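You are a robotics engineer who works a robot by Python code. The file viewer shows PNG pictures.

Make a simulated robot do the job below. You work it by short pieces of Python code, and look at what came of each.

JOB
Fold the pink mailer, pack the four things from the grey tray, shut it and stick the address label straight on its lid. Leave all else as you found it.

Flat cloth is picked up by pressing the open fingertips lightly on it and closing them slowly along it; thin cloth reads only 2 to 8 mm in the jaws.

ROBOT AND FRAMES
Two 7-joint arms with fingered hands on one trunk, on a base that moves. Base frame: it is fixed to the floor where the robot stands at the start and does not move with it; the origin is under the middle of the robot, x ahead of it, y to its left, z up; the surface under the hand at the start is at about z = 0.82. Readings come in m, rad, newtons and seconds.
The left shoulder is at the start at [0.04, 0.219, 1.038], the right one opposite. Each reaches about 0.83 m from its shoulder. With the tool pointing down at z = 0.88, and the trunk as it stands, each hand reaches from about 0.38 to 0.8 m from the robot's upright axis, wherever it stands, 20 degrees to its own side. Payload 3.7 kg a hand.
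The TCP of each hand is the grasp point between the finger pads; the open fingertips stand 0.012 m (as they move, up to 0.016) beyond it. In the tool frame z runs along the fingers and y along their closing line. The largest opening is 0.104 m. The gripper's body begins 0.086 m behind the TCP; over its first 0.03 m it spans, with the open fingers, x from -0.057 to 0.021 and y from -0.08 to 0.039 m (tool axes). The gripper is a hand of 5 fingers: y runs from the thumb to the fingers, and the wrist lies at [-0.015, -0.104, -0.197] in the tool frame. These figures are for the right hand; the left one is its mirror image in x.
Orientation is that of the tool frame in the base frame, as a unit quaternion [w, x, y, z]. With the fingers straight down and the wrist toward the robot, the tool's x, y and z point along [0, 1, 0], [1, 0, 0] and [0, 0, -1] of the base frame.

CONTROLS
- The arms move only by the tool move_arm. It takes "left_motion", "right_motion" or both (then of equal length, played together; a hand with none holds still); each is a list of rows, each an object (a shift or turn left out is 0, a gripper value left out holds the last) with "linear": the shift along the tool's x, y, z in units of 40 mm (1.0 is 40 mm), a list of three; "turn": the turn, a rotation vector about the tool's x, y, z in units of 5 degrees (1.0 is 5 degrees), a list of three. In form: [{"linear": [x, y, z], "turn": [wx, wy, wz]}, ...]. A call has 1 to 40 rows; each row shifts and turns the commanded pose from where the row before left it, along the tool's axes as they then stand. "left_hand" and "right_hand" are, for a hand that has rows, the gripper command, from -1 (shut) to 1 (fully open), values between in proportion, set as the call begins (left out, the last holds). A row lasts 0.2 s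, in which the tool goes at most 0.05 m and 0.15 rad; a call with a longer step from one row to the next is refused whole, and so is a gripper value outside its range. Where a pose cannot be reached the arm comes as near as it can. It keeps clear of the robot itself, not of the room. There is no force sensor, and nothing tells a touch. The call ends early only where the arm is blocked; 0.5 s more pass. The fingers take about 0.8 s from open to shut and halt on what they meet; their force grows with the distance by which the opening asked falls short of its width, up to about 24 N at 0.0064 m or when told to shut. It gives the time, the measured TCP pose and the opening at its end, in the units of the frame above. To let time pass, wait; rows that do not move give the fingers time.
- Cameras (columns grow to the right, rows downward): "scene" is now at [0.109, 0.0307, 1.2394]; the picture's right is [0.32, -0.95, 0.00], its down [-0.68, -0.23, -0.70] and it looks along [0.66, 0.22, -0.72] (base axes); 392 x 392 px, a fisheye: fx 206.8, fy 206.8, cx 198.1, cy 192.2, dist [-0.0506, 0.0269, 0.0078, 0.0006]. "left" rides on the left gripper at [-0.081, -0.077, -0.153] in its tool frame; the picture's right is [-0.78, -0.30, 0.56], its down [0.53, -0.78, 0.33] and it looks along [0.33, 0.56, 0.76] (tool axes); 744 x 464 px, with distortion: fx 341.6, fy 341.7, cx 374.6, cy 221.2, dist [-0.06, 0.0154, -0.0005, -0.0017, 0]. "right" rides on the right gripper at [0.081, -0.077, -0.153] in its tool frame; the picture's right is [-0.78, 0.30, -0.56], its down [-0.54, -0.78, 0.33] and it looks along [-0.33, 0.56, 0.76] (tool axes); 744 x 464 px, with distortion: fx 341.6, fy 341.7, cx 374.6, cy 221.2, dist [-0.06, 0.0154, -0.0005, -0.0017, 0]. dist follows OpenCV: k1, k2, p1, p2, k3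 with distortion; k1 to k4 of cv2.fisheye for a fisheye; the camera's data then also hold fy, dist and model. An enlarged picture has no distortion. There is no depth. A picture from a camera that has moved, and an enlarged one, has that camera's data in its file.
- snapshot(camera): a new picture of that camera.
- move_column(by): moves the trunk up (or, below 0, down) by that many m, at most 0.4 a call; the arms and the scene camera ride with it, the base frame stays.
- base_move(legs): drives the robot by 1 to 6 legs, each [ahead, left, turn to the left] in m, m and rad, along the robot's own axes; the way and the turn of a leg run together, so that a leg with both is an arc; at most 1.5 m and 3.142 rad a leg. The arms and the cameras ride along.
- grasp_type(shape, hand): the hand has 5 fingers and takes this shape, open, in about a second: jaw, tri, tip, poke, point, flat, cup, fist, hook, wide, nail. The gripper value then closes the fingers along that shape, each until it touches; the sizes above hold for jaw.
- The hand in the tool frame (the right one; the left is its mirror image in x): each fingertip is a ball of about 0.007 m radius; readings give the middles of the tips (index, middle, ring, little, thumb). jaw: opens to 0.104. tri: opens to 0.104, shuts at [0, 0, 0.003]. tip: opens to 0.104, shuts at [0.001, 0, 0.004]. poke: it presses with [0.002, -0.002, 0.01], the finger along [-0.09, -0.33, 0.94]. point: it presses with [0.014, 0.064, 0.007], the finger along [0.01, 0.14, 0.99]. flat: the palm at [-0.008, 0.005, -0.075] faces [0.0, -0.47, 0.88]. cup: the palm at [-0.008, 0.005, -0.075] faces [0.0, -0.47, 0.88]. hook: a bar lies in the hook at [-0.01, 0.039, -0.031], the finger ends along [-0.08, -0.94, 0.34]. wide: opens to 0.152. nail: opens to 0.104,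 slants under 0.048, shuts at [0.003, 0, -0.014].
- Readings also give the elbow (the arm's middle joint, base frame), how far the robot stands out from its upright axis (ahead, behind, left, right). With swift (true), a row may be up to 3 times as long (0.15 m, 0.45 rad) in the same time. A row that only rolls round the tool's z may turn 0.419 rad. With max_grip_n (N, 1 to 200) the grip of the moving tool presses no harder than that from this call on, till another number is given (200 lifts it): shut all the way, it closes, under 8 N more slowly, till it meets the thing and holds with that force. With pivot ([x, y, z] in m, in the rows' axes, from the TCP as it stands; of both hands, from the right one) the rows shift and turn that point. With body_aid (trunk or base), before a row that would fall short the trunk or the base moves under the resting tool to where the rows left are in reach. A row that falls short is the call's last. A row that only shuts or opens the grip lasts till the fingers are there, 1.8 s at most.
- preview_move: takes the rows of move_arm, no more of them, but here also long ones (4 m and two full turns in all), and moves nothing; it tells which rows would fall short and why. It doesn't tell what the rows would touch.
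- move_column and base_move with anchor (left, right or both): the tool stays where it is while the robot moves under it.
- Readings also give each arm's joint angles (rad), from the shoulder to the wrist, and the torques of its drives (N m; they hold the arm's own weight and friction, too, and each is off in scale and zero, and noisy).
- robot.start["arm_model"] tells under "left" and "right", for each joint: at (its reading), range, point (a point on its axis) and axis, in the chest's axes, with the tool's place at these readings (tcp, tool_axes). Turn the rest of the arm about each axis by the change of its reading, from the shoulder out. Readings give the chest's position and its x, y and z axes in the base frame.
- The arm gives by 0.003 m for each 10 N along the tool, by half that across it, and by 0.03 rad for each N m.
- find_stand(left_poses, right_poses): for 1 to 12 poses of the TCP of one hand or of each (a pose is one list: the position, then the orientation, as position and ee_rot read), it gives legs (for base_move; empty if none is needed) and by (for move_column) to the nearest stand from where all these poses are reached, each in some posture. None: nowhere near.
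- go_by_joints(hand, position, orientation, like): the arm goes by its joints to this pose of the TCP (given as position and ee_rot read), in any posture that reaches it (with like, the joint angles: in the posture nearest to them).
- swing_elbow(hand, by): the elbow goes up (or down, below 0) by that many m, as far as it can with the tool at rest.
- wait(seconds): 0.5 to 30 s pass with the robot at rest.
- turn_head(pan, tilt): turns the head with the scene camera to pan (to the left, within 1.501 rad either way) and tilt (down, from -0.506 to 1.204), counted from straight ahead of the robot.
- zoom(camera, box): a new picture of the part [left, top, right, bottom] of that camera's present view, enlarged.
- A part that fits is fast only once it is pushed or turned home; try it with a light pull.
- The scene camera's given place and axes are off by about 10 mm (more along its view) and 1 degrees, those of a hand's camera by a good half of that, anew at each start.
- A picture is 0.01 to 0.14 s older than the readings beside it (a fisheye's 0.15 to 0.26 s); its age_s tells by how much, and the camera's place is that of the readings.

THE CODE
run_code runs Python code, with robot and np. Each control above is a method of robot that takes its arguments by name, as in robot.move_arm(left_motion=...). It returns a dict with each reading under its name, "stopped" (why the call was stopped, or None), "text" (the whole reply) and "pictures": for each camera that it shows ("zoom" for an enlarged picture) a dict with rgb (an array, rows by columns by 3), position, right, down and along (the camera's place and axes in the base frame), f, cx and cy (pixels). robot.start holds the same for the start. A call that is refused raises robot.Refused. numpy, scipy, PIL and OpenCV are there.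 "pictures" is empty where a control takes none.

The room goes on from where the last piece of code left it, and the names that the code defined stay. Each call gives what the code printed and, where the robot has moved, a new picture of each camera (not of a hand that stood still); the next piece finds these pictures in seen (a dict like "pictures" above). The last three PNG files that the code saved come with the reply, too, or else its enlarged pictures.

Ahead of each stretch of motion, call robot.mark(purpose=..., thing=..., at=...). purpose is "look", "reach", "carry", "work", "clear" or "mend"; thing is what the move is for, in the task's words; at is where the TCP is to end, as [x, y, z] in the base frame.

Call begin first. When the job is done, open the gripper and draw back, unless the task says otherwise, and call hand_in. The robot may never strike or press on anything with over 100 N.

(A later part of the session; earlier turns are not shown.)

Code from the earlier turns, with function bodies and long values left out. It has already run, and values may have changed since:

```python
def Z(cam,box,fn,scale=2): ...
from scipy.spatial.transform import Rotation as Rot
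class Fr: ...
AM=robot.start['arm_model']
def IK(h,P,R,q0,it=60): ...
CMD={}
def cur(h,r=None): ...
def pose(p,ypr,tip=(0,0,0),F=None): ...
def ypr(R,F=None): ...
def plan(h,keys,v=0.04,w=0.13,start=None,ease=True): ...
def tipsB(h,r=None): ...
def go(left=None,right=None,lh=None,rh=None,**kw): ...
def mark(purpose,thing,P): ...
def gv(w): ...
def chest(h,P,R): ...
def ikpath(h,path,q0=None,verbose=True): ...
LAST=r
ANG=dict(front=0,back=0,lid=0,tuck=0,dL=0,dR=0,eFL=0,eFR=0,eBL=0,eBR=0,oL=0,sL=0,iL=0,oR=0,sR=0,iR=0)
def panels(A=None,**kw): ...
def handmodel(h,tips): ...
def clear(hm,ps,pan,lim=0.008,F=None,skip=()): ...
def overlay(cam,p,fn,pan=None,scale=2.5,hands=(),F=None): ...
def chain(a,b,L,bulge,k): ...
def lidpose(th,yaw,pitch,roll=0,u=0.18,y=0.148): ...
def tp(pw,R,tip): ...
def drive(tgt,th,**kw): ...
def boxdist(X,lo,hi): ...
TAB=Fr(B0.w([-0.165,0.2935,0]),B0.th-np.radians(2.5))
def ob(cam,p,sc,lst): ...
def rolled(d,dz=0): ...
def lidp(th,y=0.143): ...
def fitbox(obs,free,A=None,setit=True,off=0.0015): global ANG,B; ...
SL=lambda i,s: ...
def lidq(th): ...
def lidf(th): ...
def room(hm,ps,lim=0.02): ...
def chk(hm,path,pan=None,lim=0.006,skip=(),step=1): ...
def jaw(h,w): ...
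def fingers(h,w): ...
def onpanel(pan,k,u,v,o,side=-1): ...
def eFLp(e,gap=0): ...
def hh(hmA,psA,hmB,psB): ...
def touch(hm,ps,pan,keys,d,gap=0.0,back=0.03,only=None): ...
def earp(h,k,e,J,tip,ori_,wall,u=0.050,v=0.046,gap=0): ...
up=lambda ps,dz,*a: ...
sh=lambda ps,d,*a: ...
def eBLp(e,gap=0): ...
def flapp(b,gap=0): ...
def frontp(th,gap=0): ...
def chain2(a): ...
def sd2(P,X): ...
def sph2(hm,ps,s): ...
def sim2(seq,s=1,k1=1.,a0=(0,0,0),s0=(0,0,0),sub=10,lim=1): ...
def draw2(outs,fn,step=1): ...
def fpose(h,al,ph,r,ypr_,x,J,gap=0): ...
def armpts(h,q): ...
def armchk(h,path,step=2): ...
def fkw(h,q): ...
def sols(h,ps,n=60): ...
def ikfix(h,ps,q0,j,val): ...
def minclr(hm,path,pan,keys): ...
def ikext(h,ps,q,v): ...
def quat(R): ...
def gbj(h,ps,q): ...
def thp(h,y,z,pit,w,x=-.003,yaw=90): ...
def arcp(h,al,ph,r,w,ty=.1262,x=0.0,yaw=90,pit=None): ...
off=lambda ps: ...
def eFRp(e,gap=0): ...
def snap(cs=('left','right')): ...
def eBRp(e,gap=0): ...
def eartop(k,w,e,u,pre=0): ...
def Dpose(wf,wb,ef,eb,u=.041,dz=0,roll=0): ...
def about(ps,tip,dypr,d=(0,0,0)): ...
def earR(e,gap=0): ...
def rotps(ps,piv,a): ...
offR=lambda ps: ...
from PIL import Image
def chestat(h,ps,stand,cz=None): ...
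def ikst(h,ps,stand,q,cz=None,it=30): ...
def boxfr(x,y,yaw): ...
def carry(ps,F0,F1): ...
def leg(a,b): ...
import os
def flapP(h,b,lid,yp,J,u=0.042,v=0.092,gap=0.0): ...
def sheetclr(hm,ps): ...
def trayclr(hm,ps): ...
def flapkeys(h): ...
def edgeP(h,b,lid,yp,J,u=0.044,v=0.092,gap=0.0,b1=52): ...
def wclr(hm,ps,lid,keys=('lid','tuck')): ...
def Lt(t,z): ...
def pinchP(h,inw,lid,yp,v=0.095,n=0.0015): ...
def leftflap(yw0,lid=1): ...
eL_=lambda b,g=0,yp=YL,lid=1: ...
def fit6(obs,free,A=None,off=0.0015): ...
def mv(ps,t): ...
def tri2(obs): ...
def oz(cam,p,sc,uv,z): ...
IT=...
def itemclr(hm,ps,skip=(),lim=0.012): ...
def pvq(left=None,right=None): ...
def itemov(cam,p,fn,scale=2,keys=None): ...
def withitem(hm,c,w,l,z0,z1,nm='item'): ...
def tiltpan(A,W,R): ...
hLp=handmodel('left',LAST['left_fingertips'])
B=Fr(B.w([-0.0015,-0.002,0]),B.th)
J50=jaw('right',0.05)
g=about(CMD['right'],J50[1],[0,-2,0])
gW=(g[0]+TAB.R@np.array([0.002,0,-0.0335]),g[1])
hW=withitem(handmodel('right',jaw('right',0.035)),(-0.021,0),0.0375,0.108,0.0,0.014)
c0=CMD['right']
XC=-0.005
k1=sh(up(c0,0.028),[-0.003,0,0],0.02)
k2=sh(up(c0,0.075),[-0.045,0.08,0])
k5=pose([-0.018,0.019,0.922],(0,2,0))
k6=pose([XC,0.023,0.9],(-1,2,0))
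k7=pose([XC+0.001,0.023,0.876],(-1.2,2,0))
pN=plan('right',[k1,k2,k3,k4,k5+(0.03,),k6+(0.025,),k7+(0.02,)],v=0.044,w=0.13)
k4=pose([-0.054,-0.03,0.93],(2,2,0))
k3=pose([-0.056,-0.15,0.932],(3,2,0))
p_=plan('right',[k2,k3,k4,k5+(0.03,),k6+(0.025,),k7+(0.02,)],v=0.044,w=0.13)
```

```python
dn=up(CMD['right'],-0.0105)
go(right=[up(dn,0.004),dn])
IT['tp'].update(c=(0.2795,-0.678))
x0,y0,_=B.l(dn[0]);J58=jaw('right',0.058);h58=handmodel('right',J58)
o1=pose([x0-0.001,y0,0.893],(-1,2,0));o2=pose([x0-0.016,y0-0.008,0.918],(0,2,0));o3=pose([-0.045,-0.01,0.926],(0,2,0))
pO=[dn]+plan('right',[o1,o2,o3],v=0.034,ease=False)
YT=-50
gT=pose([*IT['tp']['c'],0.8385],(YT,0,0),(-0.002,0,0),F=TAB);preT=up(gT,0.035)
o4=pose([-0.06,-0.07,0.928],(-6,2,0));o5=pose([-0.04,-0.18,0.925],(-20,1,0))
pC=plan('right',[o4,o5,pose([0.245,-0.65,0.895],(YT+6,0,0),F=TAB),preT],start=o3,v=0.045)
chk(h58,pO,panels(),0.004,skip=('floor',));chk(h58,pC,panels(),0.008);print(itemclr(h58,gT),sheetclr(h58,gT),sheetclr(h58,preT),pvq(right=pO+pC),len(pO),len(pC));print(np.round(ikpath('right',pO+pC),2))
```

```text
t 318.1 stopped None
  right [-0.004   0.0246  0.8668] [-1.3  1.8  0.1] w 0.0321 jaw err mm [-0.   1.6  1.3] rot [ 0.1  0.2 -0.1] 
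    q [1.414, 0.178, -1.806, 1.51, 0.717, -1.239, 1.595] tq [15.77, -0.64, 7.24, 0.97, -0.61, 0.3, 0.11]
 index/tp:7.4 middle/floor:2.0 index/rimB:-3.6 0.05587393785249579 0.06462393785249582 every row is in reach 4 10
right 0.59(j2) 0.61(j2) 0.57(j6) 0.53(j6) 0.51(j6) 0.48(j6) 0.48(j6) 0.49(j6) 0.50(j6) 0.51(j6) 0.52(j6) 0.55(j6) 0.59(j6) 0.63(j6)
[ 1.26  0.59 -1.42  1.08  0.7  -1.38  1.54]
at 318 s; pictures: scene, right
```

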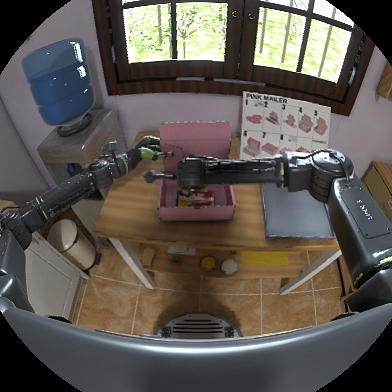

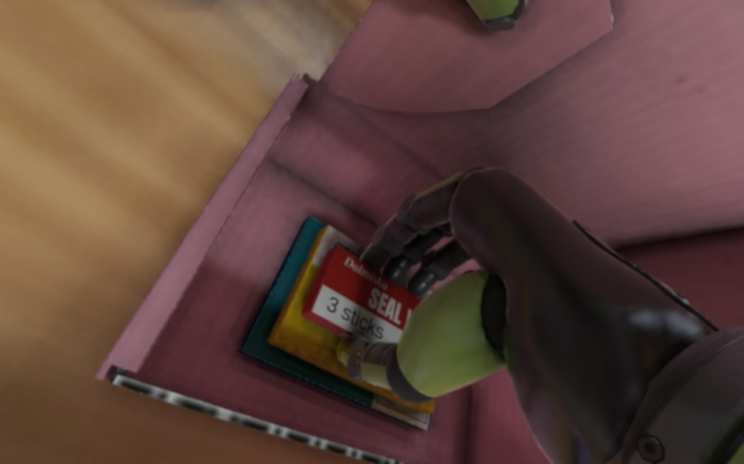

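```python
YT=-58;J54=jaw('right',0.054);h54=handmodel('right',J54)
gT=pose([*IT['tp']['c'],0.8385],(YT,0,0),(-0.002,0,0),F=TAB);preT=up(gT,0.033)
pC=plan('right',[o4,o5,pose([0.245,-0.65,0.895],(YT+8,0,0),F=TAB),preT],start=o3,v=0.045)
chk(h54,pC,panels(),0.008);print(itemclr(h54,gT),pvq(right=pO+pC))
mark('clear','box of seal wax',o3[0])
go(right=pO,rh=gv(0.054))
mark('reach','roll of tape',gT[0])
go(right=pC)
```

```text
index/tp:5.4 middle/floor:2.0 index/rimB:0.9 every row is in reach
t 320.3 stopped None
  right [-0.0439 -0.0087  0.9255] [0.3 1.9 0.2] w 0.0542 jaw err mm [ 1.1  1.3 -0.5] rot [0.2 0.1 0.3] 
    q [1.529, 0.333, -1.761, 1.815, 0.785, -1.365, 1.616] tq [15.31, -0.53, 7.13, 0.76, -0.51, 0.18, 0.04]
t 323.6 stopped None
  right [ 0.0921 -0.3494  0.8708] [-63.2  -0.3  -0.1] w 0.0542 jaw err mm [ 0.9  0.2 -0.7] rot [0.2 0.2 0.1] 
    q [1.403, 0.543, -1.712, 1.005, 0.909, -1.349, 1.728] tq [17.33, 0.27, 6.02, 0.08, -0.56, 0.02, 0.16]
at 324 s; pictures: scene, right
```

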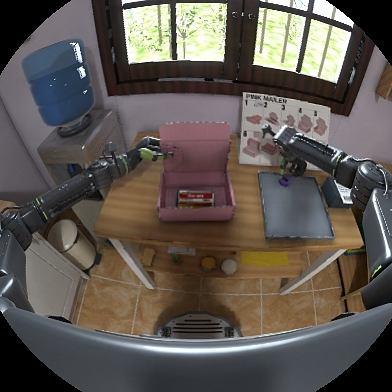

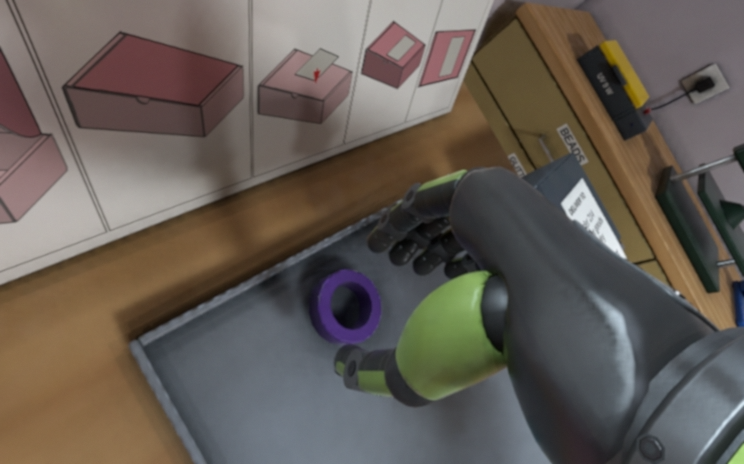

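```python
P_=snap();ps=Z('scene',[135,105,275,245],'sc.png',2.4)
pz=Z('right',[230,180,490,420],'x.png',1);os.remove('x.png')
itemov('right',pz,'ovr.png',1.8)
print(np.round(TAB.l(B.w(tipsB('right'))),4))
pLab=Z('scene',[315,160,375,220],'lab.png',2)
```

```text
[[ 0.3056 -0.7017  0.8667]
 [ 0.2901 -0.7113  0.867 ]
 [ 0.2768 -0.7212  0.8699]
 [ 0.2664 -0.7297  0.883 ]
 [ 0.2642 -0.6474  0.8683]]
at 324 s; pictures: sc.png, ovr.png, lab.png
```

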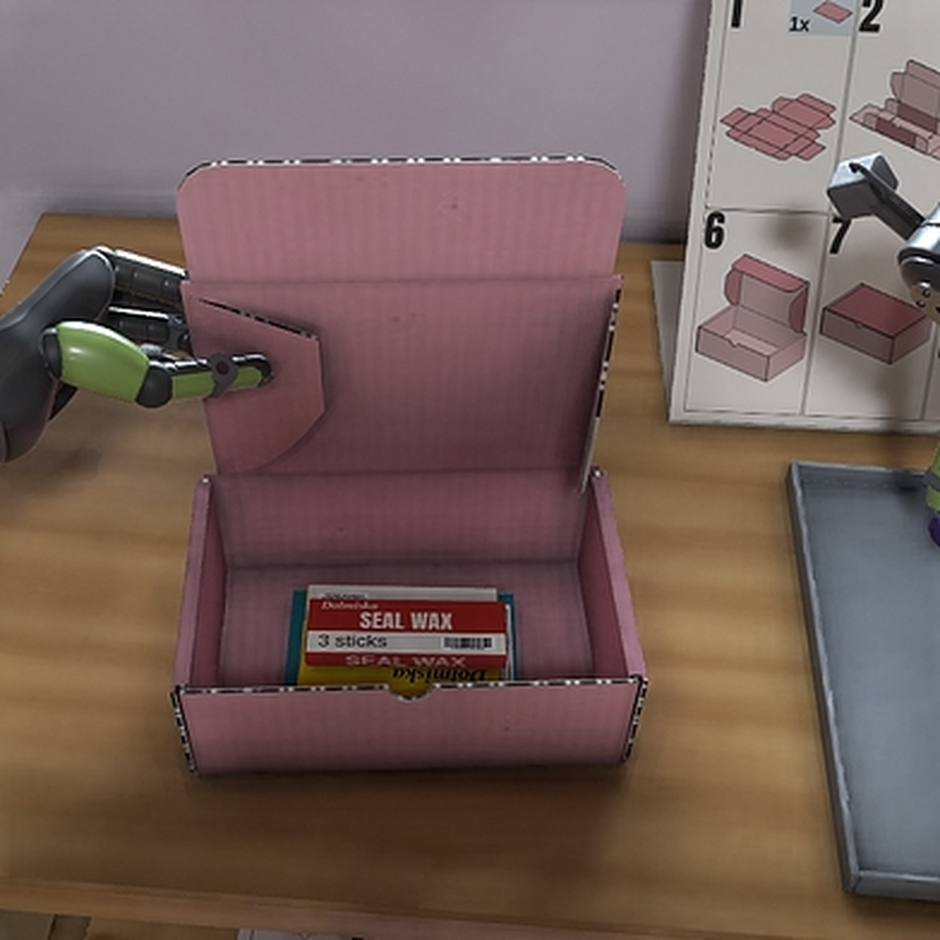

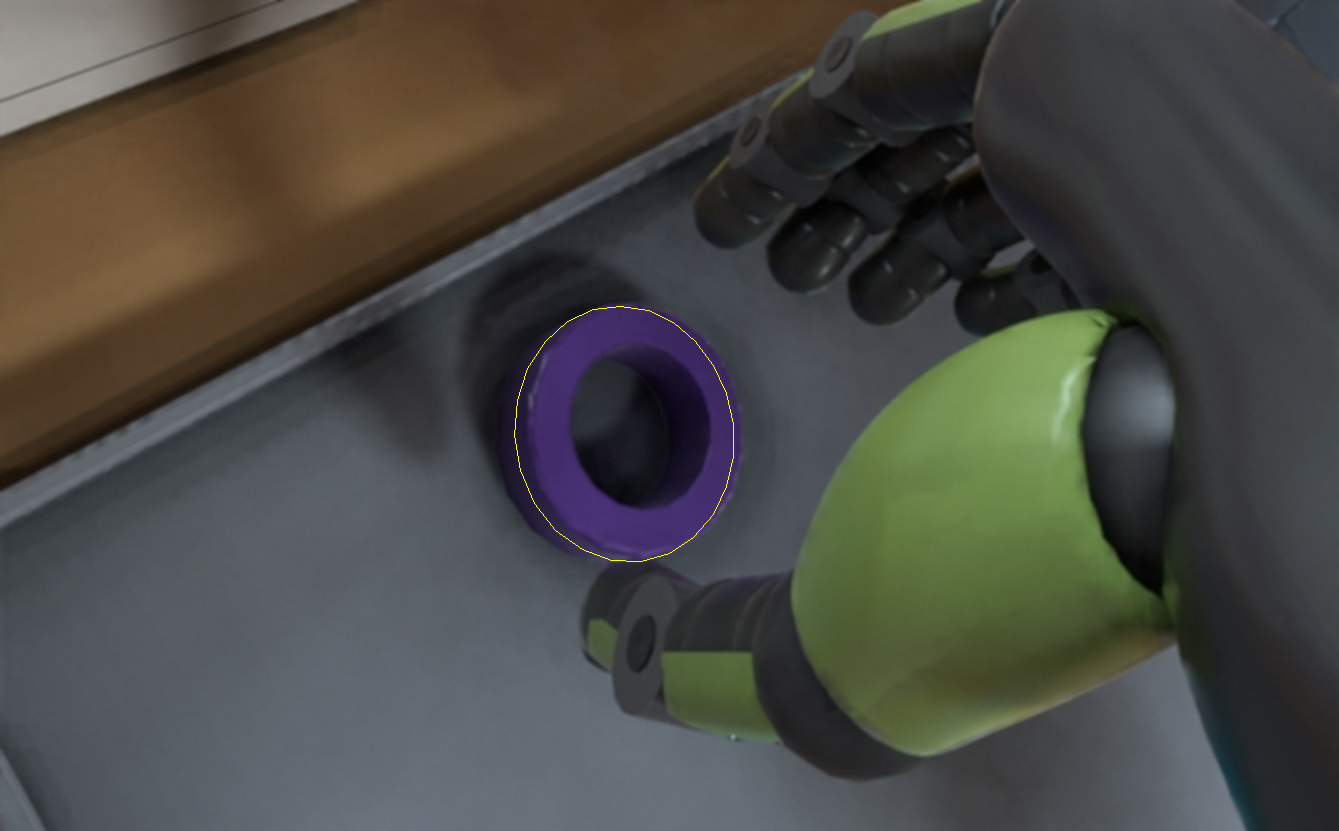

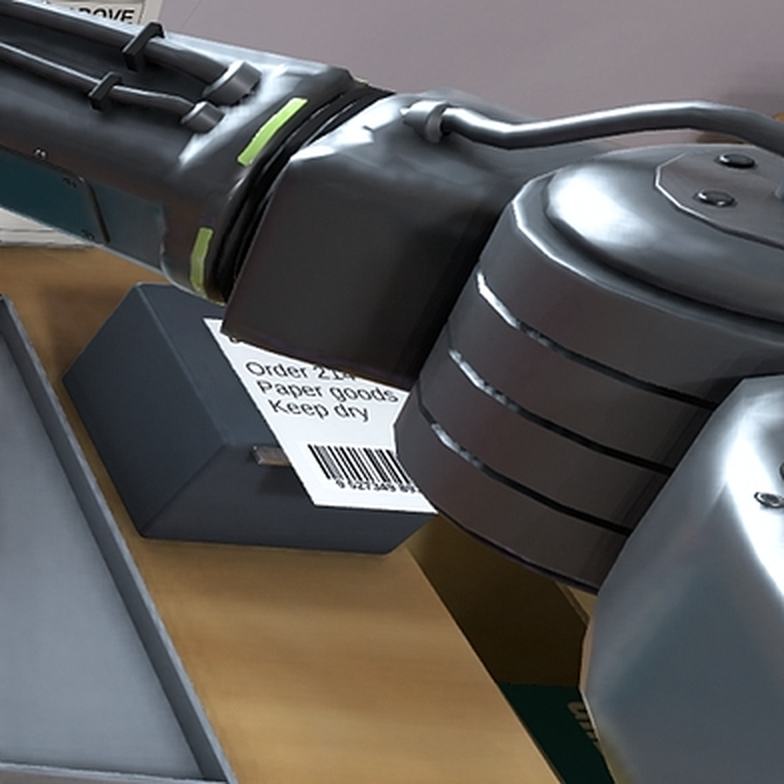

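```python
g=CMD['right'];gT=(g[0]+TAB.R@np.array([-0.001,-0.0015,-0.0358]),g[1])
go(right=[up(gT,0.017),up(gT,0.004),gT])
go(right=[gT],rh=-1,max_grip_n=8)
print(np.round(TAB.l(B.w(tipsB('right'))),4))
for uv in[(307,600),(505,601),(506,654),(306,652)]: print(B.l(oz('scene',ps,2.4,uv,0.865)))
```

```text
t 324.7 stopped None
  right [ 0.0909 -0.3506  0.836 ] [-63.2  -0.2  -0.2] w 0.0542 jaw err mm [0.9 0.4 0.3] rot [0.1 0.2 0.1] 
    q [1.34, 0.513, -1.71, 0.944, 0.88, -1.292, 1.742] tq [15.77, 0.77, 4.83, 0.12, -0.36, 0.23, 0.14]
t 325.6 stopped None
  right [ 0.091  -0.351   0.8363] [-63.2  -0.    0. ] w 0.0397 jaw err mm [ 1.  -0.   0.6] rot [0.  0.  0.1] 
    q [1.34, 0.513, -1.71, 0.944, 0.878, -1.292, 1.744] tq [15.91, 0.5, 4.73, 0.33, 0.03, 0.23, 0.12]
[[ 0.2998 -0.6979  0.8328]
 [ 0.2861 -0.707   0.8319]
 [ 0.2689 -0.7106  0.8353]
 [ 0.2577 -0.7216  0.8484]
 [ 0.266  -0.6522  0.8335]]
[0.0082 0.0559 0.865 ]
[ 0.0061 -0.0538  0.865 ]
[-0.0312 -0.052   0.865 ]
[-0.0285  0.0548  0.865 ]
at 326 s; pictures: scene, right
```

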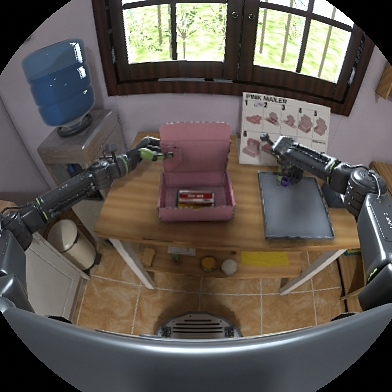

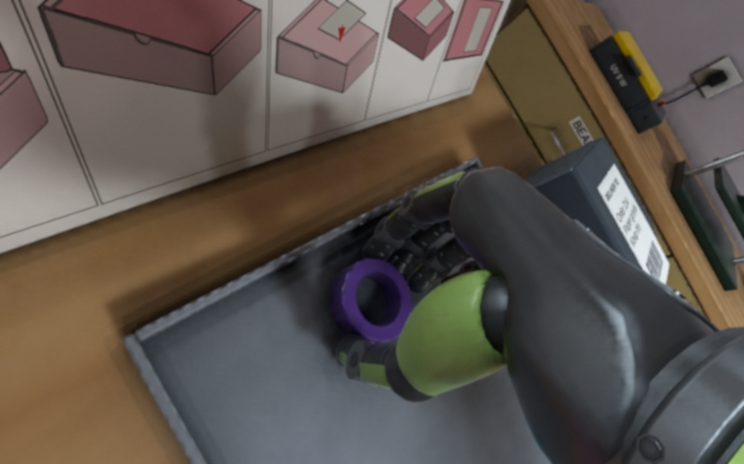

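```python
tpit=IT.pop('tp')
hT=withitem(handmodel('right',jaw('right',0.04)),(-0.002,0),0.04,0.04,-0.006,0.012)
c0=CMD['right'];XC=-0.006
k1=up(c0,0.028,0.02);k2=pose([0.22,-0.625,0.905],(-46,0,0),F=TAB);k3=pose([-0.052,-0.16,0.93],(-16,1,0));k4=pose([-0.056,-0.04,0.928],(-5,1,0));k5=pose([-0.022,0.001,0.92],(-2,0,0));k6=pose([XC,0.004,0.895],(-1,0,0))
pN=plan('right',[k1,k2,k3,k4,k5+(0.03,),k6+(0.02,)],v=0.044,w=0.13);chk(hT,pN,panels(),0.008,skip=('floor',));print(pvq(right=pN),len(pN))
mark('carry','roll of tape',pose([XC,0.004,0.878],(0,0,0))[0])
go(right=pN)
P_=snap();Image.fromarray(P_['right']['rgb']).resize((1488,928),Image.LANCZOS).save('r2.png')
```

```text
every row is in reach 17
t 329.9 stopped None
  right [-0.0078  0.0044  0.8948] [-1.   0.   0.2] w 0.0358 jaw err mm [-1.8  0.4 -0.2] rot [ 0.2 -0.   0. ] 
    q [1.45, 0.248, -1.758, 1.581, 0.784, -1.269, 1.536] tq [16.22, 0.15, 7.58, 1.13, -0.56, 0.25, 0.16]
at 330 s; pictures: scene, right, r2.png
```

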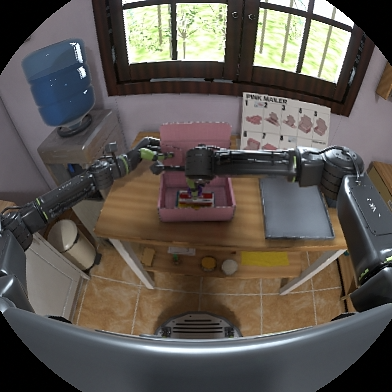

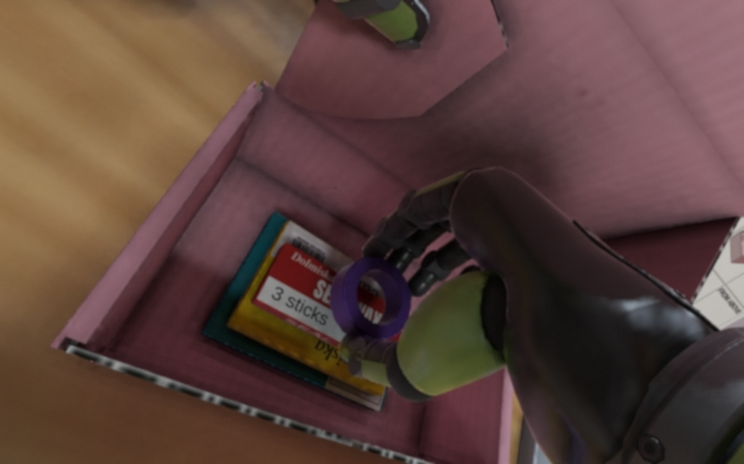

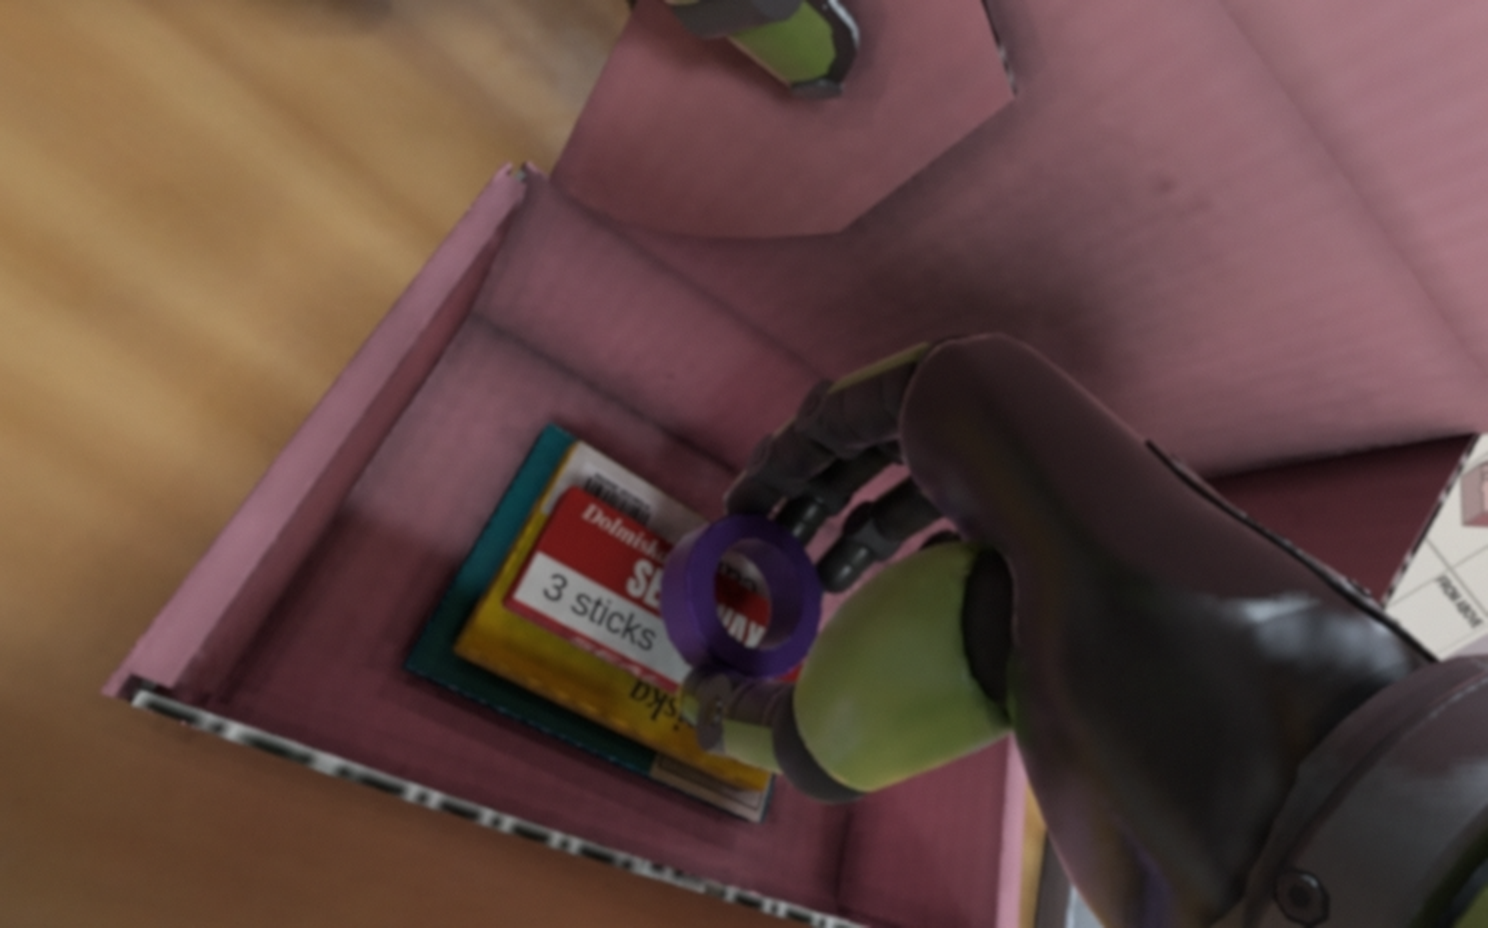

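```python
for nm,a,b in[('wxBL',(574,489),(308,600)),('wxFL',(511,598),(306,652)),('cdBL',(579,441),(307,586)),('nbBL',(551,424),(293,591)),('front rim L',(132,695),(181,688)),('floor BL',(473,316),(231,567))]:
    X,e=tri2([('right',P_['right'],2,a),('scene',ps,2.4,b)]);print(nm,np.round(B.l(X),4),round(e*1000,1))
print(B.l(oz('right',P_['right'],2,(755,596),cur('right')[0][2]+0.0057)),tipsB('right'))
```

```text
wxBL [0.0079 0.0544 0.8664] 1.1
wxFL [-0.0264  0.055   0.8624] 0.1
cdBL [0.0295 0.057  0.8532] 0.7
nbBL [0.0357 0.0661 0.8418] 0.7
front rim L [-0.077   0.1107  0.8991] 0.6
floor BL [0.06   0.1054 0.8357] 0.1
[-0.0082  0.0043  0.9005] [[ 0.0187  0.0094  0.8913]
 [ 0.0179 -0.0061  0.891 ]
 [ 0.0121 -0.023   0.8935]
 [ 0.013  -0.0378  0.9066]
 [-0.0356  0.0044  0.8917]]
at 330 s; pictures: none, as the robot has not moved
```

```python
dn=up(CMD['right'],-0.0185)
go(right=[up(dn,0.009),up(dn,0.003),dn])
a=Z('right',[240,200,460,400],'r2.png',1.5);ps=Z('scene',[135,105,275,245],'sc.png',2.4)
```

```text
t 330.9 stopped None
  right [-0.0053  0.0044  0.8761] [-1.   0.   0.2] w 0.0358 jaw err mm [ 0.7  0.4 -0.4] rot [ 0.2 -0.   0. ] 
    q [1.443, 0.239, -1.794, 1.56, 0.773, -1.236, 1.553] tq [15.83, -0.72, 7.33, 1.29, -0.63, 0.22, 0.11]
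at 331 s; pictures: scene, right, r2.png, sc.png
```

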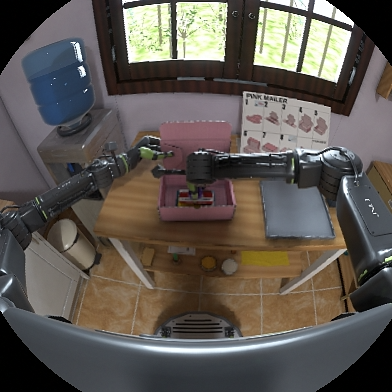

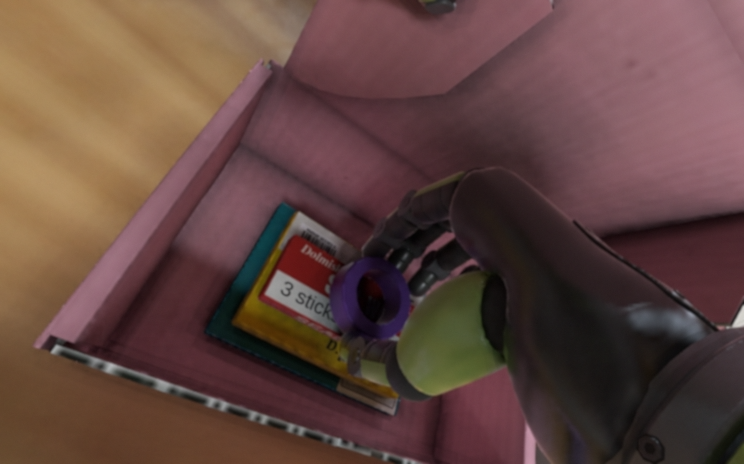

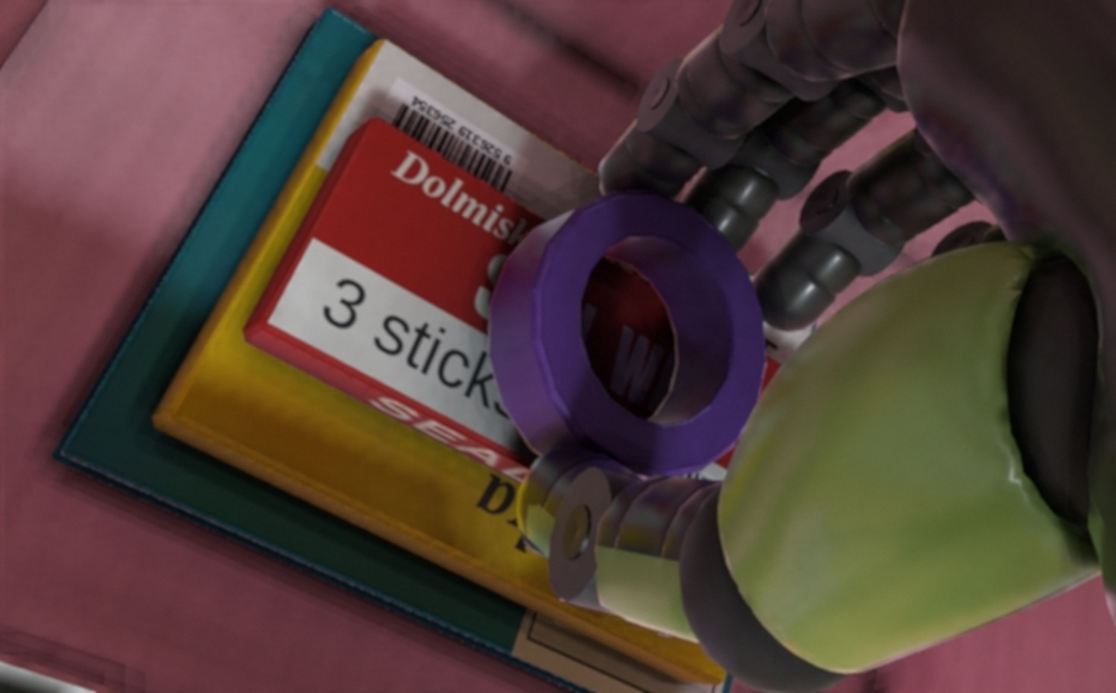

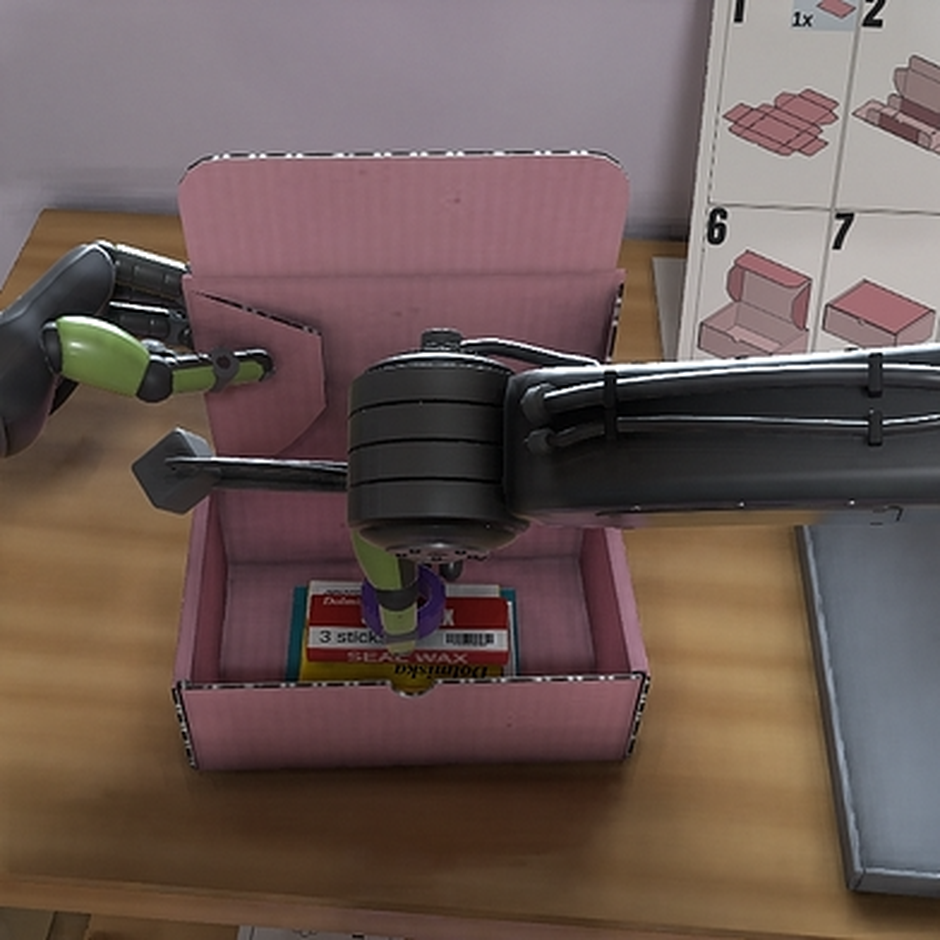

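```python
JO_=jaw('right',0.10);hO=handmodel('right',JO_)
def lidang(th): return 180-ANG['back']-th
def tuckP(th,a,yp,J,u=0.044,y=0.035,gap=0.0):
    pan=panels(lid=lidang(th),tuck=a);return pose(onpanel(pan,'tuck',u,y,.0085+gap),yp,J[4])
rg=np.array(AM['right']['range'])
for yp in[(0,8,0),(10,10,8),(10,15,15),(20,15,10)]:
    print(yp);q=np.array(LAST['right_joint angles']);pr=CMD['right']
    for nm,k,th,a in[('up',pose([-0.05,0.0,0.95],(yp[0]/2,yp[1]/2,yp[2]/2)),83,0),('wait',pose([-0.15,0.0,1.035],yp),50,0)]+[('%d/%d'%(th,a),tuckP(th,a,yp,JO_),th,a) for th,a in[(36,0),(35,35),(33,70),(30,95),(27,105),(24,105)]]:
        for t in(.33,.66,1): q,e,mg,pts=IK('right',*chest('right',pr[0]+(k[0]-pr[0])*t,k[1]),q,30)
        pr=k;print('  ',nm,np.round(B.l(k[0]),3),'e%.3f'%e,'%.2f(j%d)'%(mg.min(),mg.argmin()+1),np.round(B.l(armpts('right',q))[5],2),clear(hO,k,panels(lid=lidang(th),tuck=a),0.01))
```

```text
(0, 8, 0)
   up [-0.05  0.    0.95] e0.000 0.50(j6) [-0.17 -0.02  1.14] 
   wait [-0.15   0.     1.035] e0.000 0.28(j4) [-0.28 -0.02  1.22] 
   36/0 [-0.011  0.035  1.021] e0.000 0.59(j6) [-0.14  0.02  1.2 ] thumb/tuck:-0
   35/35 [-0.026  0.035  0.995] e0.000 0.54(j6) [-0.16  0.02  1.18] thumb/tuck:-0
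   33/70 [-0.025  0.035  0.963] e0.000 0.53(j6) [-0.16  0.02  1.14] thumb/tuck:-0
   30/95 [-0.015  0.035  0.94 ] e0.000 0.55(j6) [-0.15  0.02  1.12] thumb/tuck:-0 thumbM/tuck:2 thumbM/lid:8 thumbP/lid:9 thumbP/tuck:9
   27/105 [-0.01   0.035  0.928] e0.000 0.55(j6) [-0.14  0.02  1.11] thumbM/tuck:-3 thumbM/lid:-2 thumbP/lid:-0 thumbP/tuck:-0 thumb/tuck:-0
   24/105 [-0.011  0.035  0.921] e0.000 0.54(j6) [-0.14  0.02  1.1 ] thumbM/tuck:-4 thumbM/lid:-4 thumbP/tuck:-2 thumbP/lid:-2 thumb/tuck:-1 middle/lid:6 index/lid:7
(10, 10, 8)
   up [-0.05  0.    0.95] e0.000 0.59(j6) [-0.17 -0.04  1.14] 
   wait [-0.15   0.     1.035] e0.000 0.18(j4) [-0.28 -0.07  1.21] 
   36/0 [-0.013  0.045  1.023] e0.000 0.73(j2) [-0.14 -0.02  1.2 ] thumb/tuck:-0
   35/35 [-0.027  0.045  0.997] e0.000 0.69(j4) [-0.15 -0.02  1.17] thumb/tuck:-0
   33/70 [-0.026  0.045  0.965] e0.000 0.71(j4) [-0.15 -0.02  1.14] thumb/tuck:-0
   30/95 [-0.016  0.045  0.942] e0.000 0.72(j2) [-0.14 -0.02  1.11] thumb/tuck:-0 thumbM/tuck:3 thumbM/lid:9 thumbP/lid:10 thumbP/tuck:10
   27/105 [-0.011  0.045  0.93 ] e0.000 0.71(j2) [-0.14 -0.02  1.1 ] thumbM/tuck:-2 thumbM/lid:-1 thumb/tuck:-0 thumbP/tuck:0 thumbP/lid:0
   24/105 [-0.012  0.045  0.923] e0.000 0.70(j2) [-0.14 -0.02  1.09] thumbM/tuck:-3 thumbM/lid:-3 thumbP/tuck:-2 thumbP/lid:-2 thumb/tuck:-1 middle/lid:8 thumb/front:9
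(10, 15, 15)
   up [-0.05  0.    0.95] e0.000 0.57(j4) [-0.17 -0.05  1.13] 
   wait [-0.15   0.     1.035] e0.000 0.10(j4) [-0.29 -0.09  1.19] 
   36/0 [-0.014  0.044  1.028] e0.000 0.65(j4) [-0.15 -0.05  1.18] thumb/tuck:-0
   35/35 [-0.029  0.044  1.002] e0.000 0.60(j4) [-0.16 -0.05  1.16] thumb/tuck:-0
   33/70 [-0.028  0.044  0.97 ] e0.000 0.63(j4) [-0.16 -0.05  1.12] thumb/tuck:-0
   30/95 [-0.018  0.044  0.947] e0.000 0.69(j4) [-0.15 -0.05  1.1 ] thumb/tuck:-0 thumbM/tuck:4
   27/105 [-0.012  0.044  0.935] e0.000 0.72(j4) [-0.15 -0.05  1.09] thumbM/tuck:-1 thumb/tuck:-0 thumbM/lid:2 thumbP/lid:2 thumbP/tuck:2
   24/105 [-0.013  0.044  0.927] e0.000 0.72(j4) [-0.15 -0.05  1.08] thumbM/tuck:-2 thumbM/lid:-0 thumbP/lid:-0 thumbP/tuck:-0 thumb/tuck:-0 thumb/front:9
(20, 15, 10)
   up [-0.05  0.    0.95] e0.000 0.58(j4) [-0.17 -0.05  1.13] 
   wait [-0.15   0.     1.035] e0.000 0.12(j4) [-0.27 -0.1   1.19] 
   36/0 [-0.016  0.054  1.028] e0.000 0.69(j4) [-0.14 -0.04  1.19] thumb/tuck:-0
   35/35 [-0.031  0.054  1.002] e0.000 0.64(j4) [-0.16 -0.04  1.16] thumb/tuck:-0
   33/70 [-0.03   0.054  0.97 ] e0.000 0.66(j4) [-0.15 -0.04  1.13] thumb/tuck:-0
   30/95 [-0.02   0.054  0.947] e0.000 0.72(j4) [-0.14 -0.04  1.1 ] thumb/tuck:-0 thumbM/tuck:4
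   27/105 [-0.015  0.054  0.935] e0.000 0.75(j4) [-0.14 -0.04  1.09] thumbM/tuck:-1 thumb/tuck:-0 thumbM/lid:2 thumbP/lid:3 thumbP/tuck:3
   24/105 [-0.016  0.054  0.928] e0.000 0.75(j2) [-0.14 -0.04  1.09] thumbM/tuck:-2 thumbM/lid:-0 thumb/tuck:-0 thumbP/tuck:0 thumbP/lid:0 thumb/front:9
at 331 s; pictures: none, as the robot has not moved
```

```python
def lidfr(th):
    p=panels(lid=lidang(th))['lid'];return B.w(p[0]),B.R@np.array(p[1:4]).T
th0=180-ANG['back']-ANG['lid'];print(th0,ANG['back'])
O,M=lidfr(th0);Lc=cur('left');loc=M.T@(Lc[0]+Lc[1]@[0,0,.003]-O);Rloc=M.T@Lc[1];print('pinch in lid frame',loc)
def leftP(th,be=0,lag=0,loc_=None):
    O,M=lidfr(th);l=loc if loc_ is None else loc_
    R=M@Rot.from_euler('x',be,degrees=True).as_matrix()@Rot.from_euler('y',lag,degrees=True).as_matrix()@Rloc;return (O+M@l-R@[0,0,.003],R)
hLp=handmodel('left',LAST['left_fingertips'])
for be,lag in[(0,0),(10,0),(-10,0),(-12,8),(-12,-8)]:
    q=np.array(LAST['left_joint angles']);s=''
    for th in np.linspace(th0,24,10):
        f=(th0-th)/(th0-24);k=leftP(th,be*f,lag*f);q,e,mg,pts=IK('left',*chest('left',*k),q,30);s+=' %s%.2f(j%d)'%('X' if e>.003 else '',mg.min(),mg.argmin()+1)
    P=B.l(armpts('left',q));print(be,lag,s,'\n   ',np.round(q,2),'el',np.round(P[3],3),'wr',np.round(P[5],3),np.round(P[6],3),np.round(ypr(k[1])),room(hLp,k,0.08),'|',clear(hLp,k,panels(lid=lidang(24),tuck=105),0.012,skip=('lid','dL')),'|',hh(hLp,k,hO,tuckP(24,105,(5,20,8),JO_)))
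```

```text
83.29477235672668 87
pinch in lid frame [0.0993 0.0738 0.006 ]
0 0  0.84(j7) 0.99(j4) 0.98(j4) 0.99(j4) 1.01(j4) 1.05(j4) 1.08(j2) 1.04(j2) 1.00(j2) 0.94(j2) 
    [ 0.51  0.54 -0.89  1.13  0.21  1.06  1.  ] el [-0.349  0.366  0.957] wr [-0.1    0.264  0.841] [-0.075  0.224  0.869] [  6.  72. -76.]  wrist/table:-32 | thumbP/sL:-3 thumbP/oL:-3 thumbP/iL:0 thumbM/sL:1 thumbM/oL:1 thumbM/iL:1 thumbP/eFL:2 | ring/index:34
10 0  0.84(j7) 0.98(j4) 0.95(j4) 0.95(j4) 0.97(j4) 1.02(j4) 1.01(j2) 0.95(j2) 0.90(j2) 0.83(j2) 
    [ 0.43  0.43 -0.76  1.07  0.23  1.13  0.97] el [-0.363  0.335  0.933] wr [-0.113  0.241  0.812] [-0.085  0.208  0.846] [  34.   68. -102.]  wrist/table:-52 | thumbP/sL:-11 thumbP/oL:-11 thumbP/iL:-9 thumbM/sL:-7 thumbP/eFL:-6 thumbM/oL:-6 thumbM/iL:-6 | ring/index:37
-10 0  0.84(j7) 1.01(j4) 1.01(j4) 1.02(j4) 1.05(j4) 1.08(j4) 1.13(j4) 1.11(j2) 1.07(j2) 1.02(j6) 
    [ 0.62  0.63 -1.01  1.18  0.17  0.99  1.05] el [-0.335  0.39   0.984] wr [-0.086  0.281  0.872] [-0.064  0.235  0.894] [-24.  70. -49.]  wrist/table:0 | thumbP/sL:6 thumbP/oL:6 thumbM/sL:7 thumbM/iL:7 thumbM/oL:7 thumbP/iL:9 thumbP/eFL:12 | middleM/indexM:30
-12 8  0.84(j7) 1.01(j4) 1.01(j4) 1.01(j4) 1.03(j4) 1.05(j4) 1.08(j4) 1.12(j4) 1.13(j2) 1.10(j2) 
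    [ 0.64  0.7  -1.07  1.3   0.22  0.83  1.12] el [-0.337  0.408  0.998] wr [-0.094  0.283  0.891] [-0.07   0.236  0.908] [-22.  62. -51.]  wrist/table:19 | thumbM/sL:10 thumbM/iL:10 thumbP/sL:11 thumbP/oL:11 thumbM/oL:12 | middleM/indexM:29
-12 -8  0.84(j7) 1.02(j4) 1.02(j4) 1.05(j4) 1.08(j4) 1.13(j4) 1.11(j2) 1.07(j2) 1.00(j6) 0.88(j6) 
    [ 0.65  0.58 -1.    1.08  0.09  1.13  1.  ] el [-0.323  0.377  0.983] wr [-0.07   0.285  0.868] [-0.053  0.238  0.891] [-44.  76. -30.]  wrist/table:-4 | thumbP/sL:5 thumbP/oL:5 thumbM/sL:6 thumbM/iL:6 thumbM/oL:6 thumbP/iL:9 thumbP/eFL:11 | ring/index:30
at 331 s; pictures: none, as the robot has not moved
```

```python
c0=CMD['right'];x0,y0,_=B.l(c0[0])
W0=pose([-0.148,0.0,1.03],(2,6,0))
pO=[c0]+plan('right',[pose([x0-0.002,y0,0.905],(-1,0,0),)+(0.022,),pose([-0.04,y0,0.94],(0,3,0)),W0],v=0.04)
chk(h54,pO,panels(),0.008);print(pvq(right=pO),len(pO),[clear(h54,W0,panels(lid=lidang(t)),0.03) for t in(55,48,42,36)])
mark('clear','roll of tape',W0[0])
go(right=pO,rh=gv(0.054))
```

```text
every row is in reach 9 ['', '', 'middleM/tuck:18 middle/tuck:18 ringM/tuck:22 ring/tuck:22 indexM/tuck:23 index/tuck:24 little/tuck:28', 'middle/tuck:15 index/tuck:16 ring/tuck:16 middleM/tuck:20 indexM/tuck:24 ringM/tuck:26 little/tuck:26']
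t 333.8 stopped None
  right [-0.1481  0.0013  1.0298] [2.  5.9 0.1] w 0.054 jaw err mm [-0.1  1.3 -0.2] rot [ 0.1  0.1 -0. ] 
    q [1.723, 0.318, -1.599, 2.218, 0.976, -1.7, 1.822] tq [12.97, -0.24, 6.58, -0.33, -0.55, 0.07, 0.1]
at 334 s; pictures: scene, right
```

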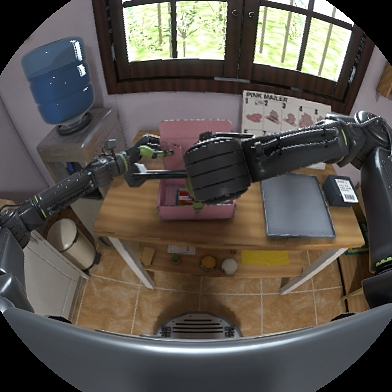

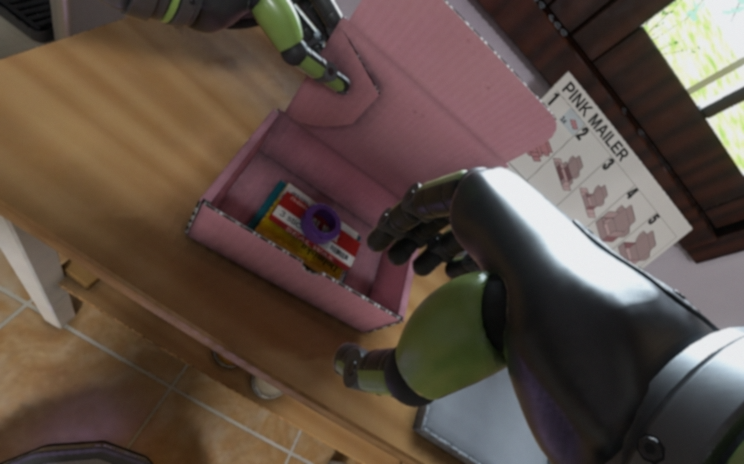

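```python
P_=snap();ps=Z('scene',[135,105,275,245],'sc.png',2.4)
overlay('right',P_['right'],'ovr.png',scale=2);overlay('left',P_['left'],'ovl.png',scale=2)
```

```text
at 334 s; pictures: sc.png, ovr.png, ovl.png
```

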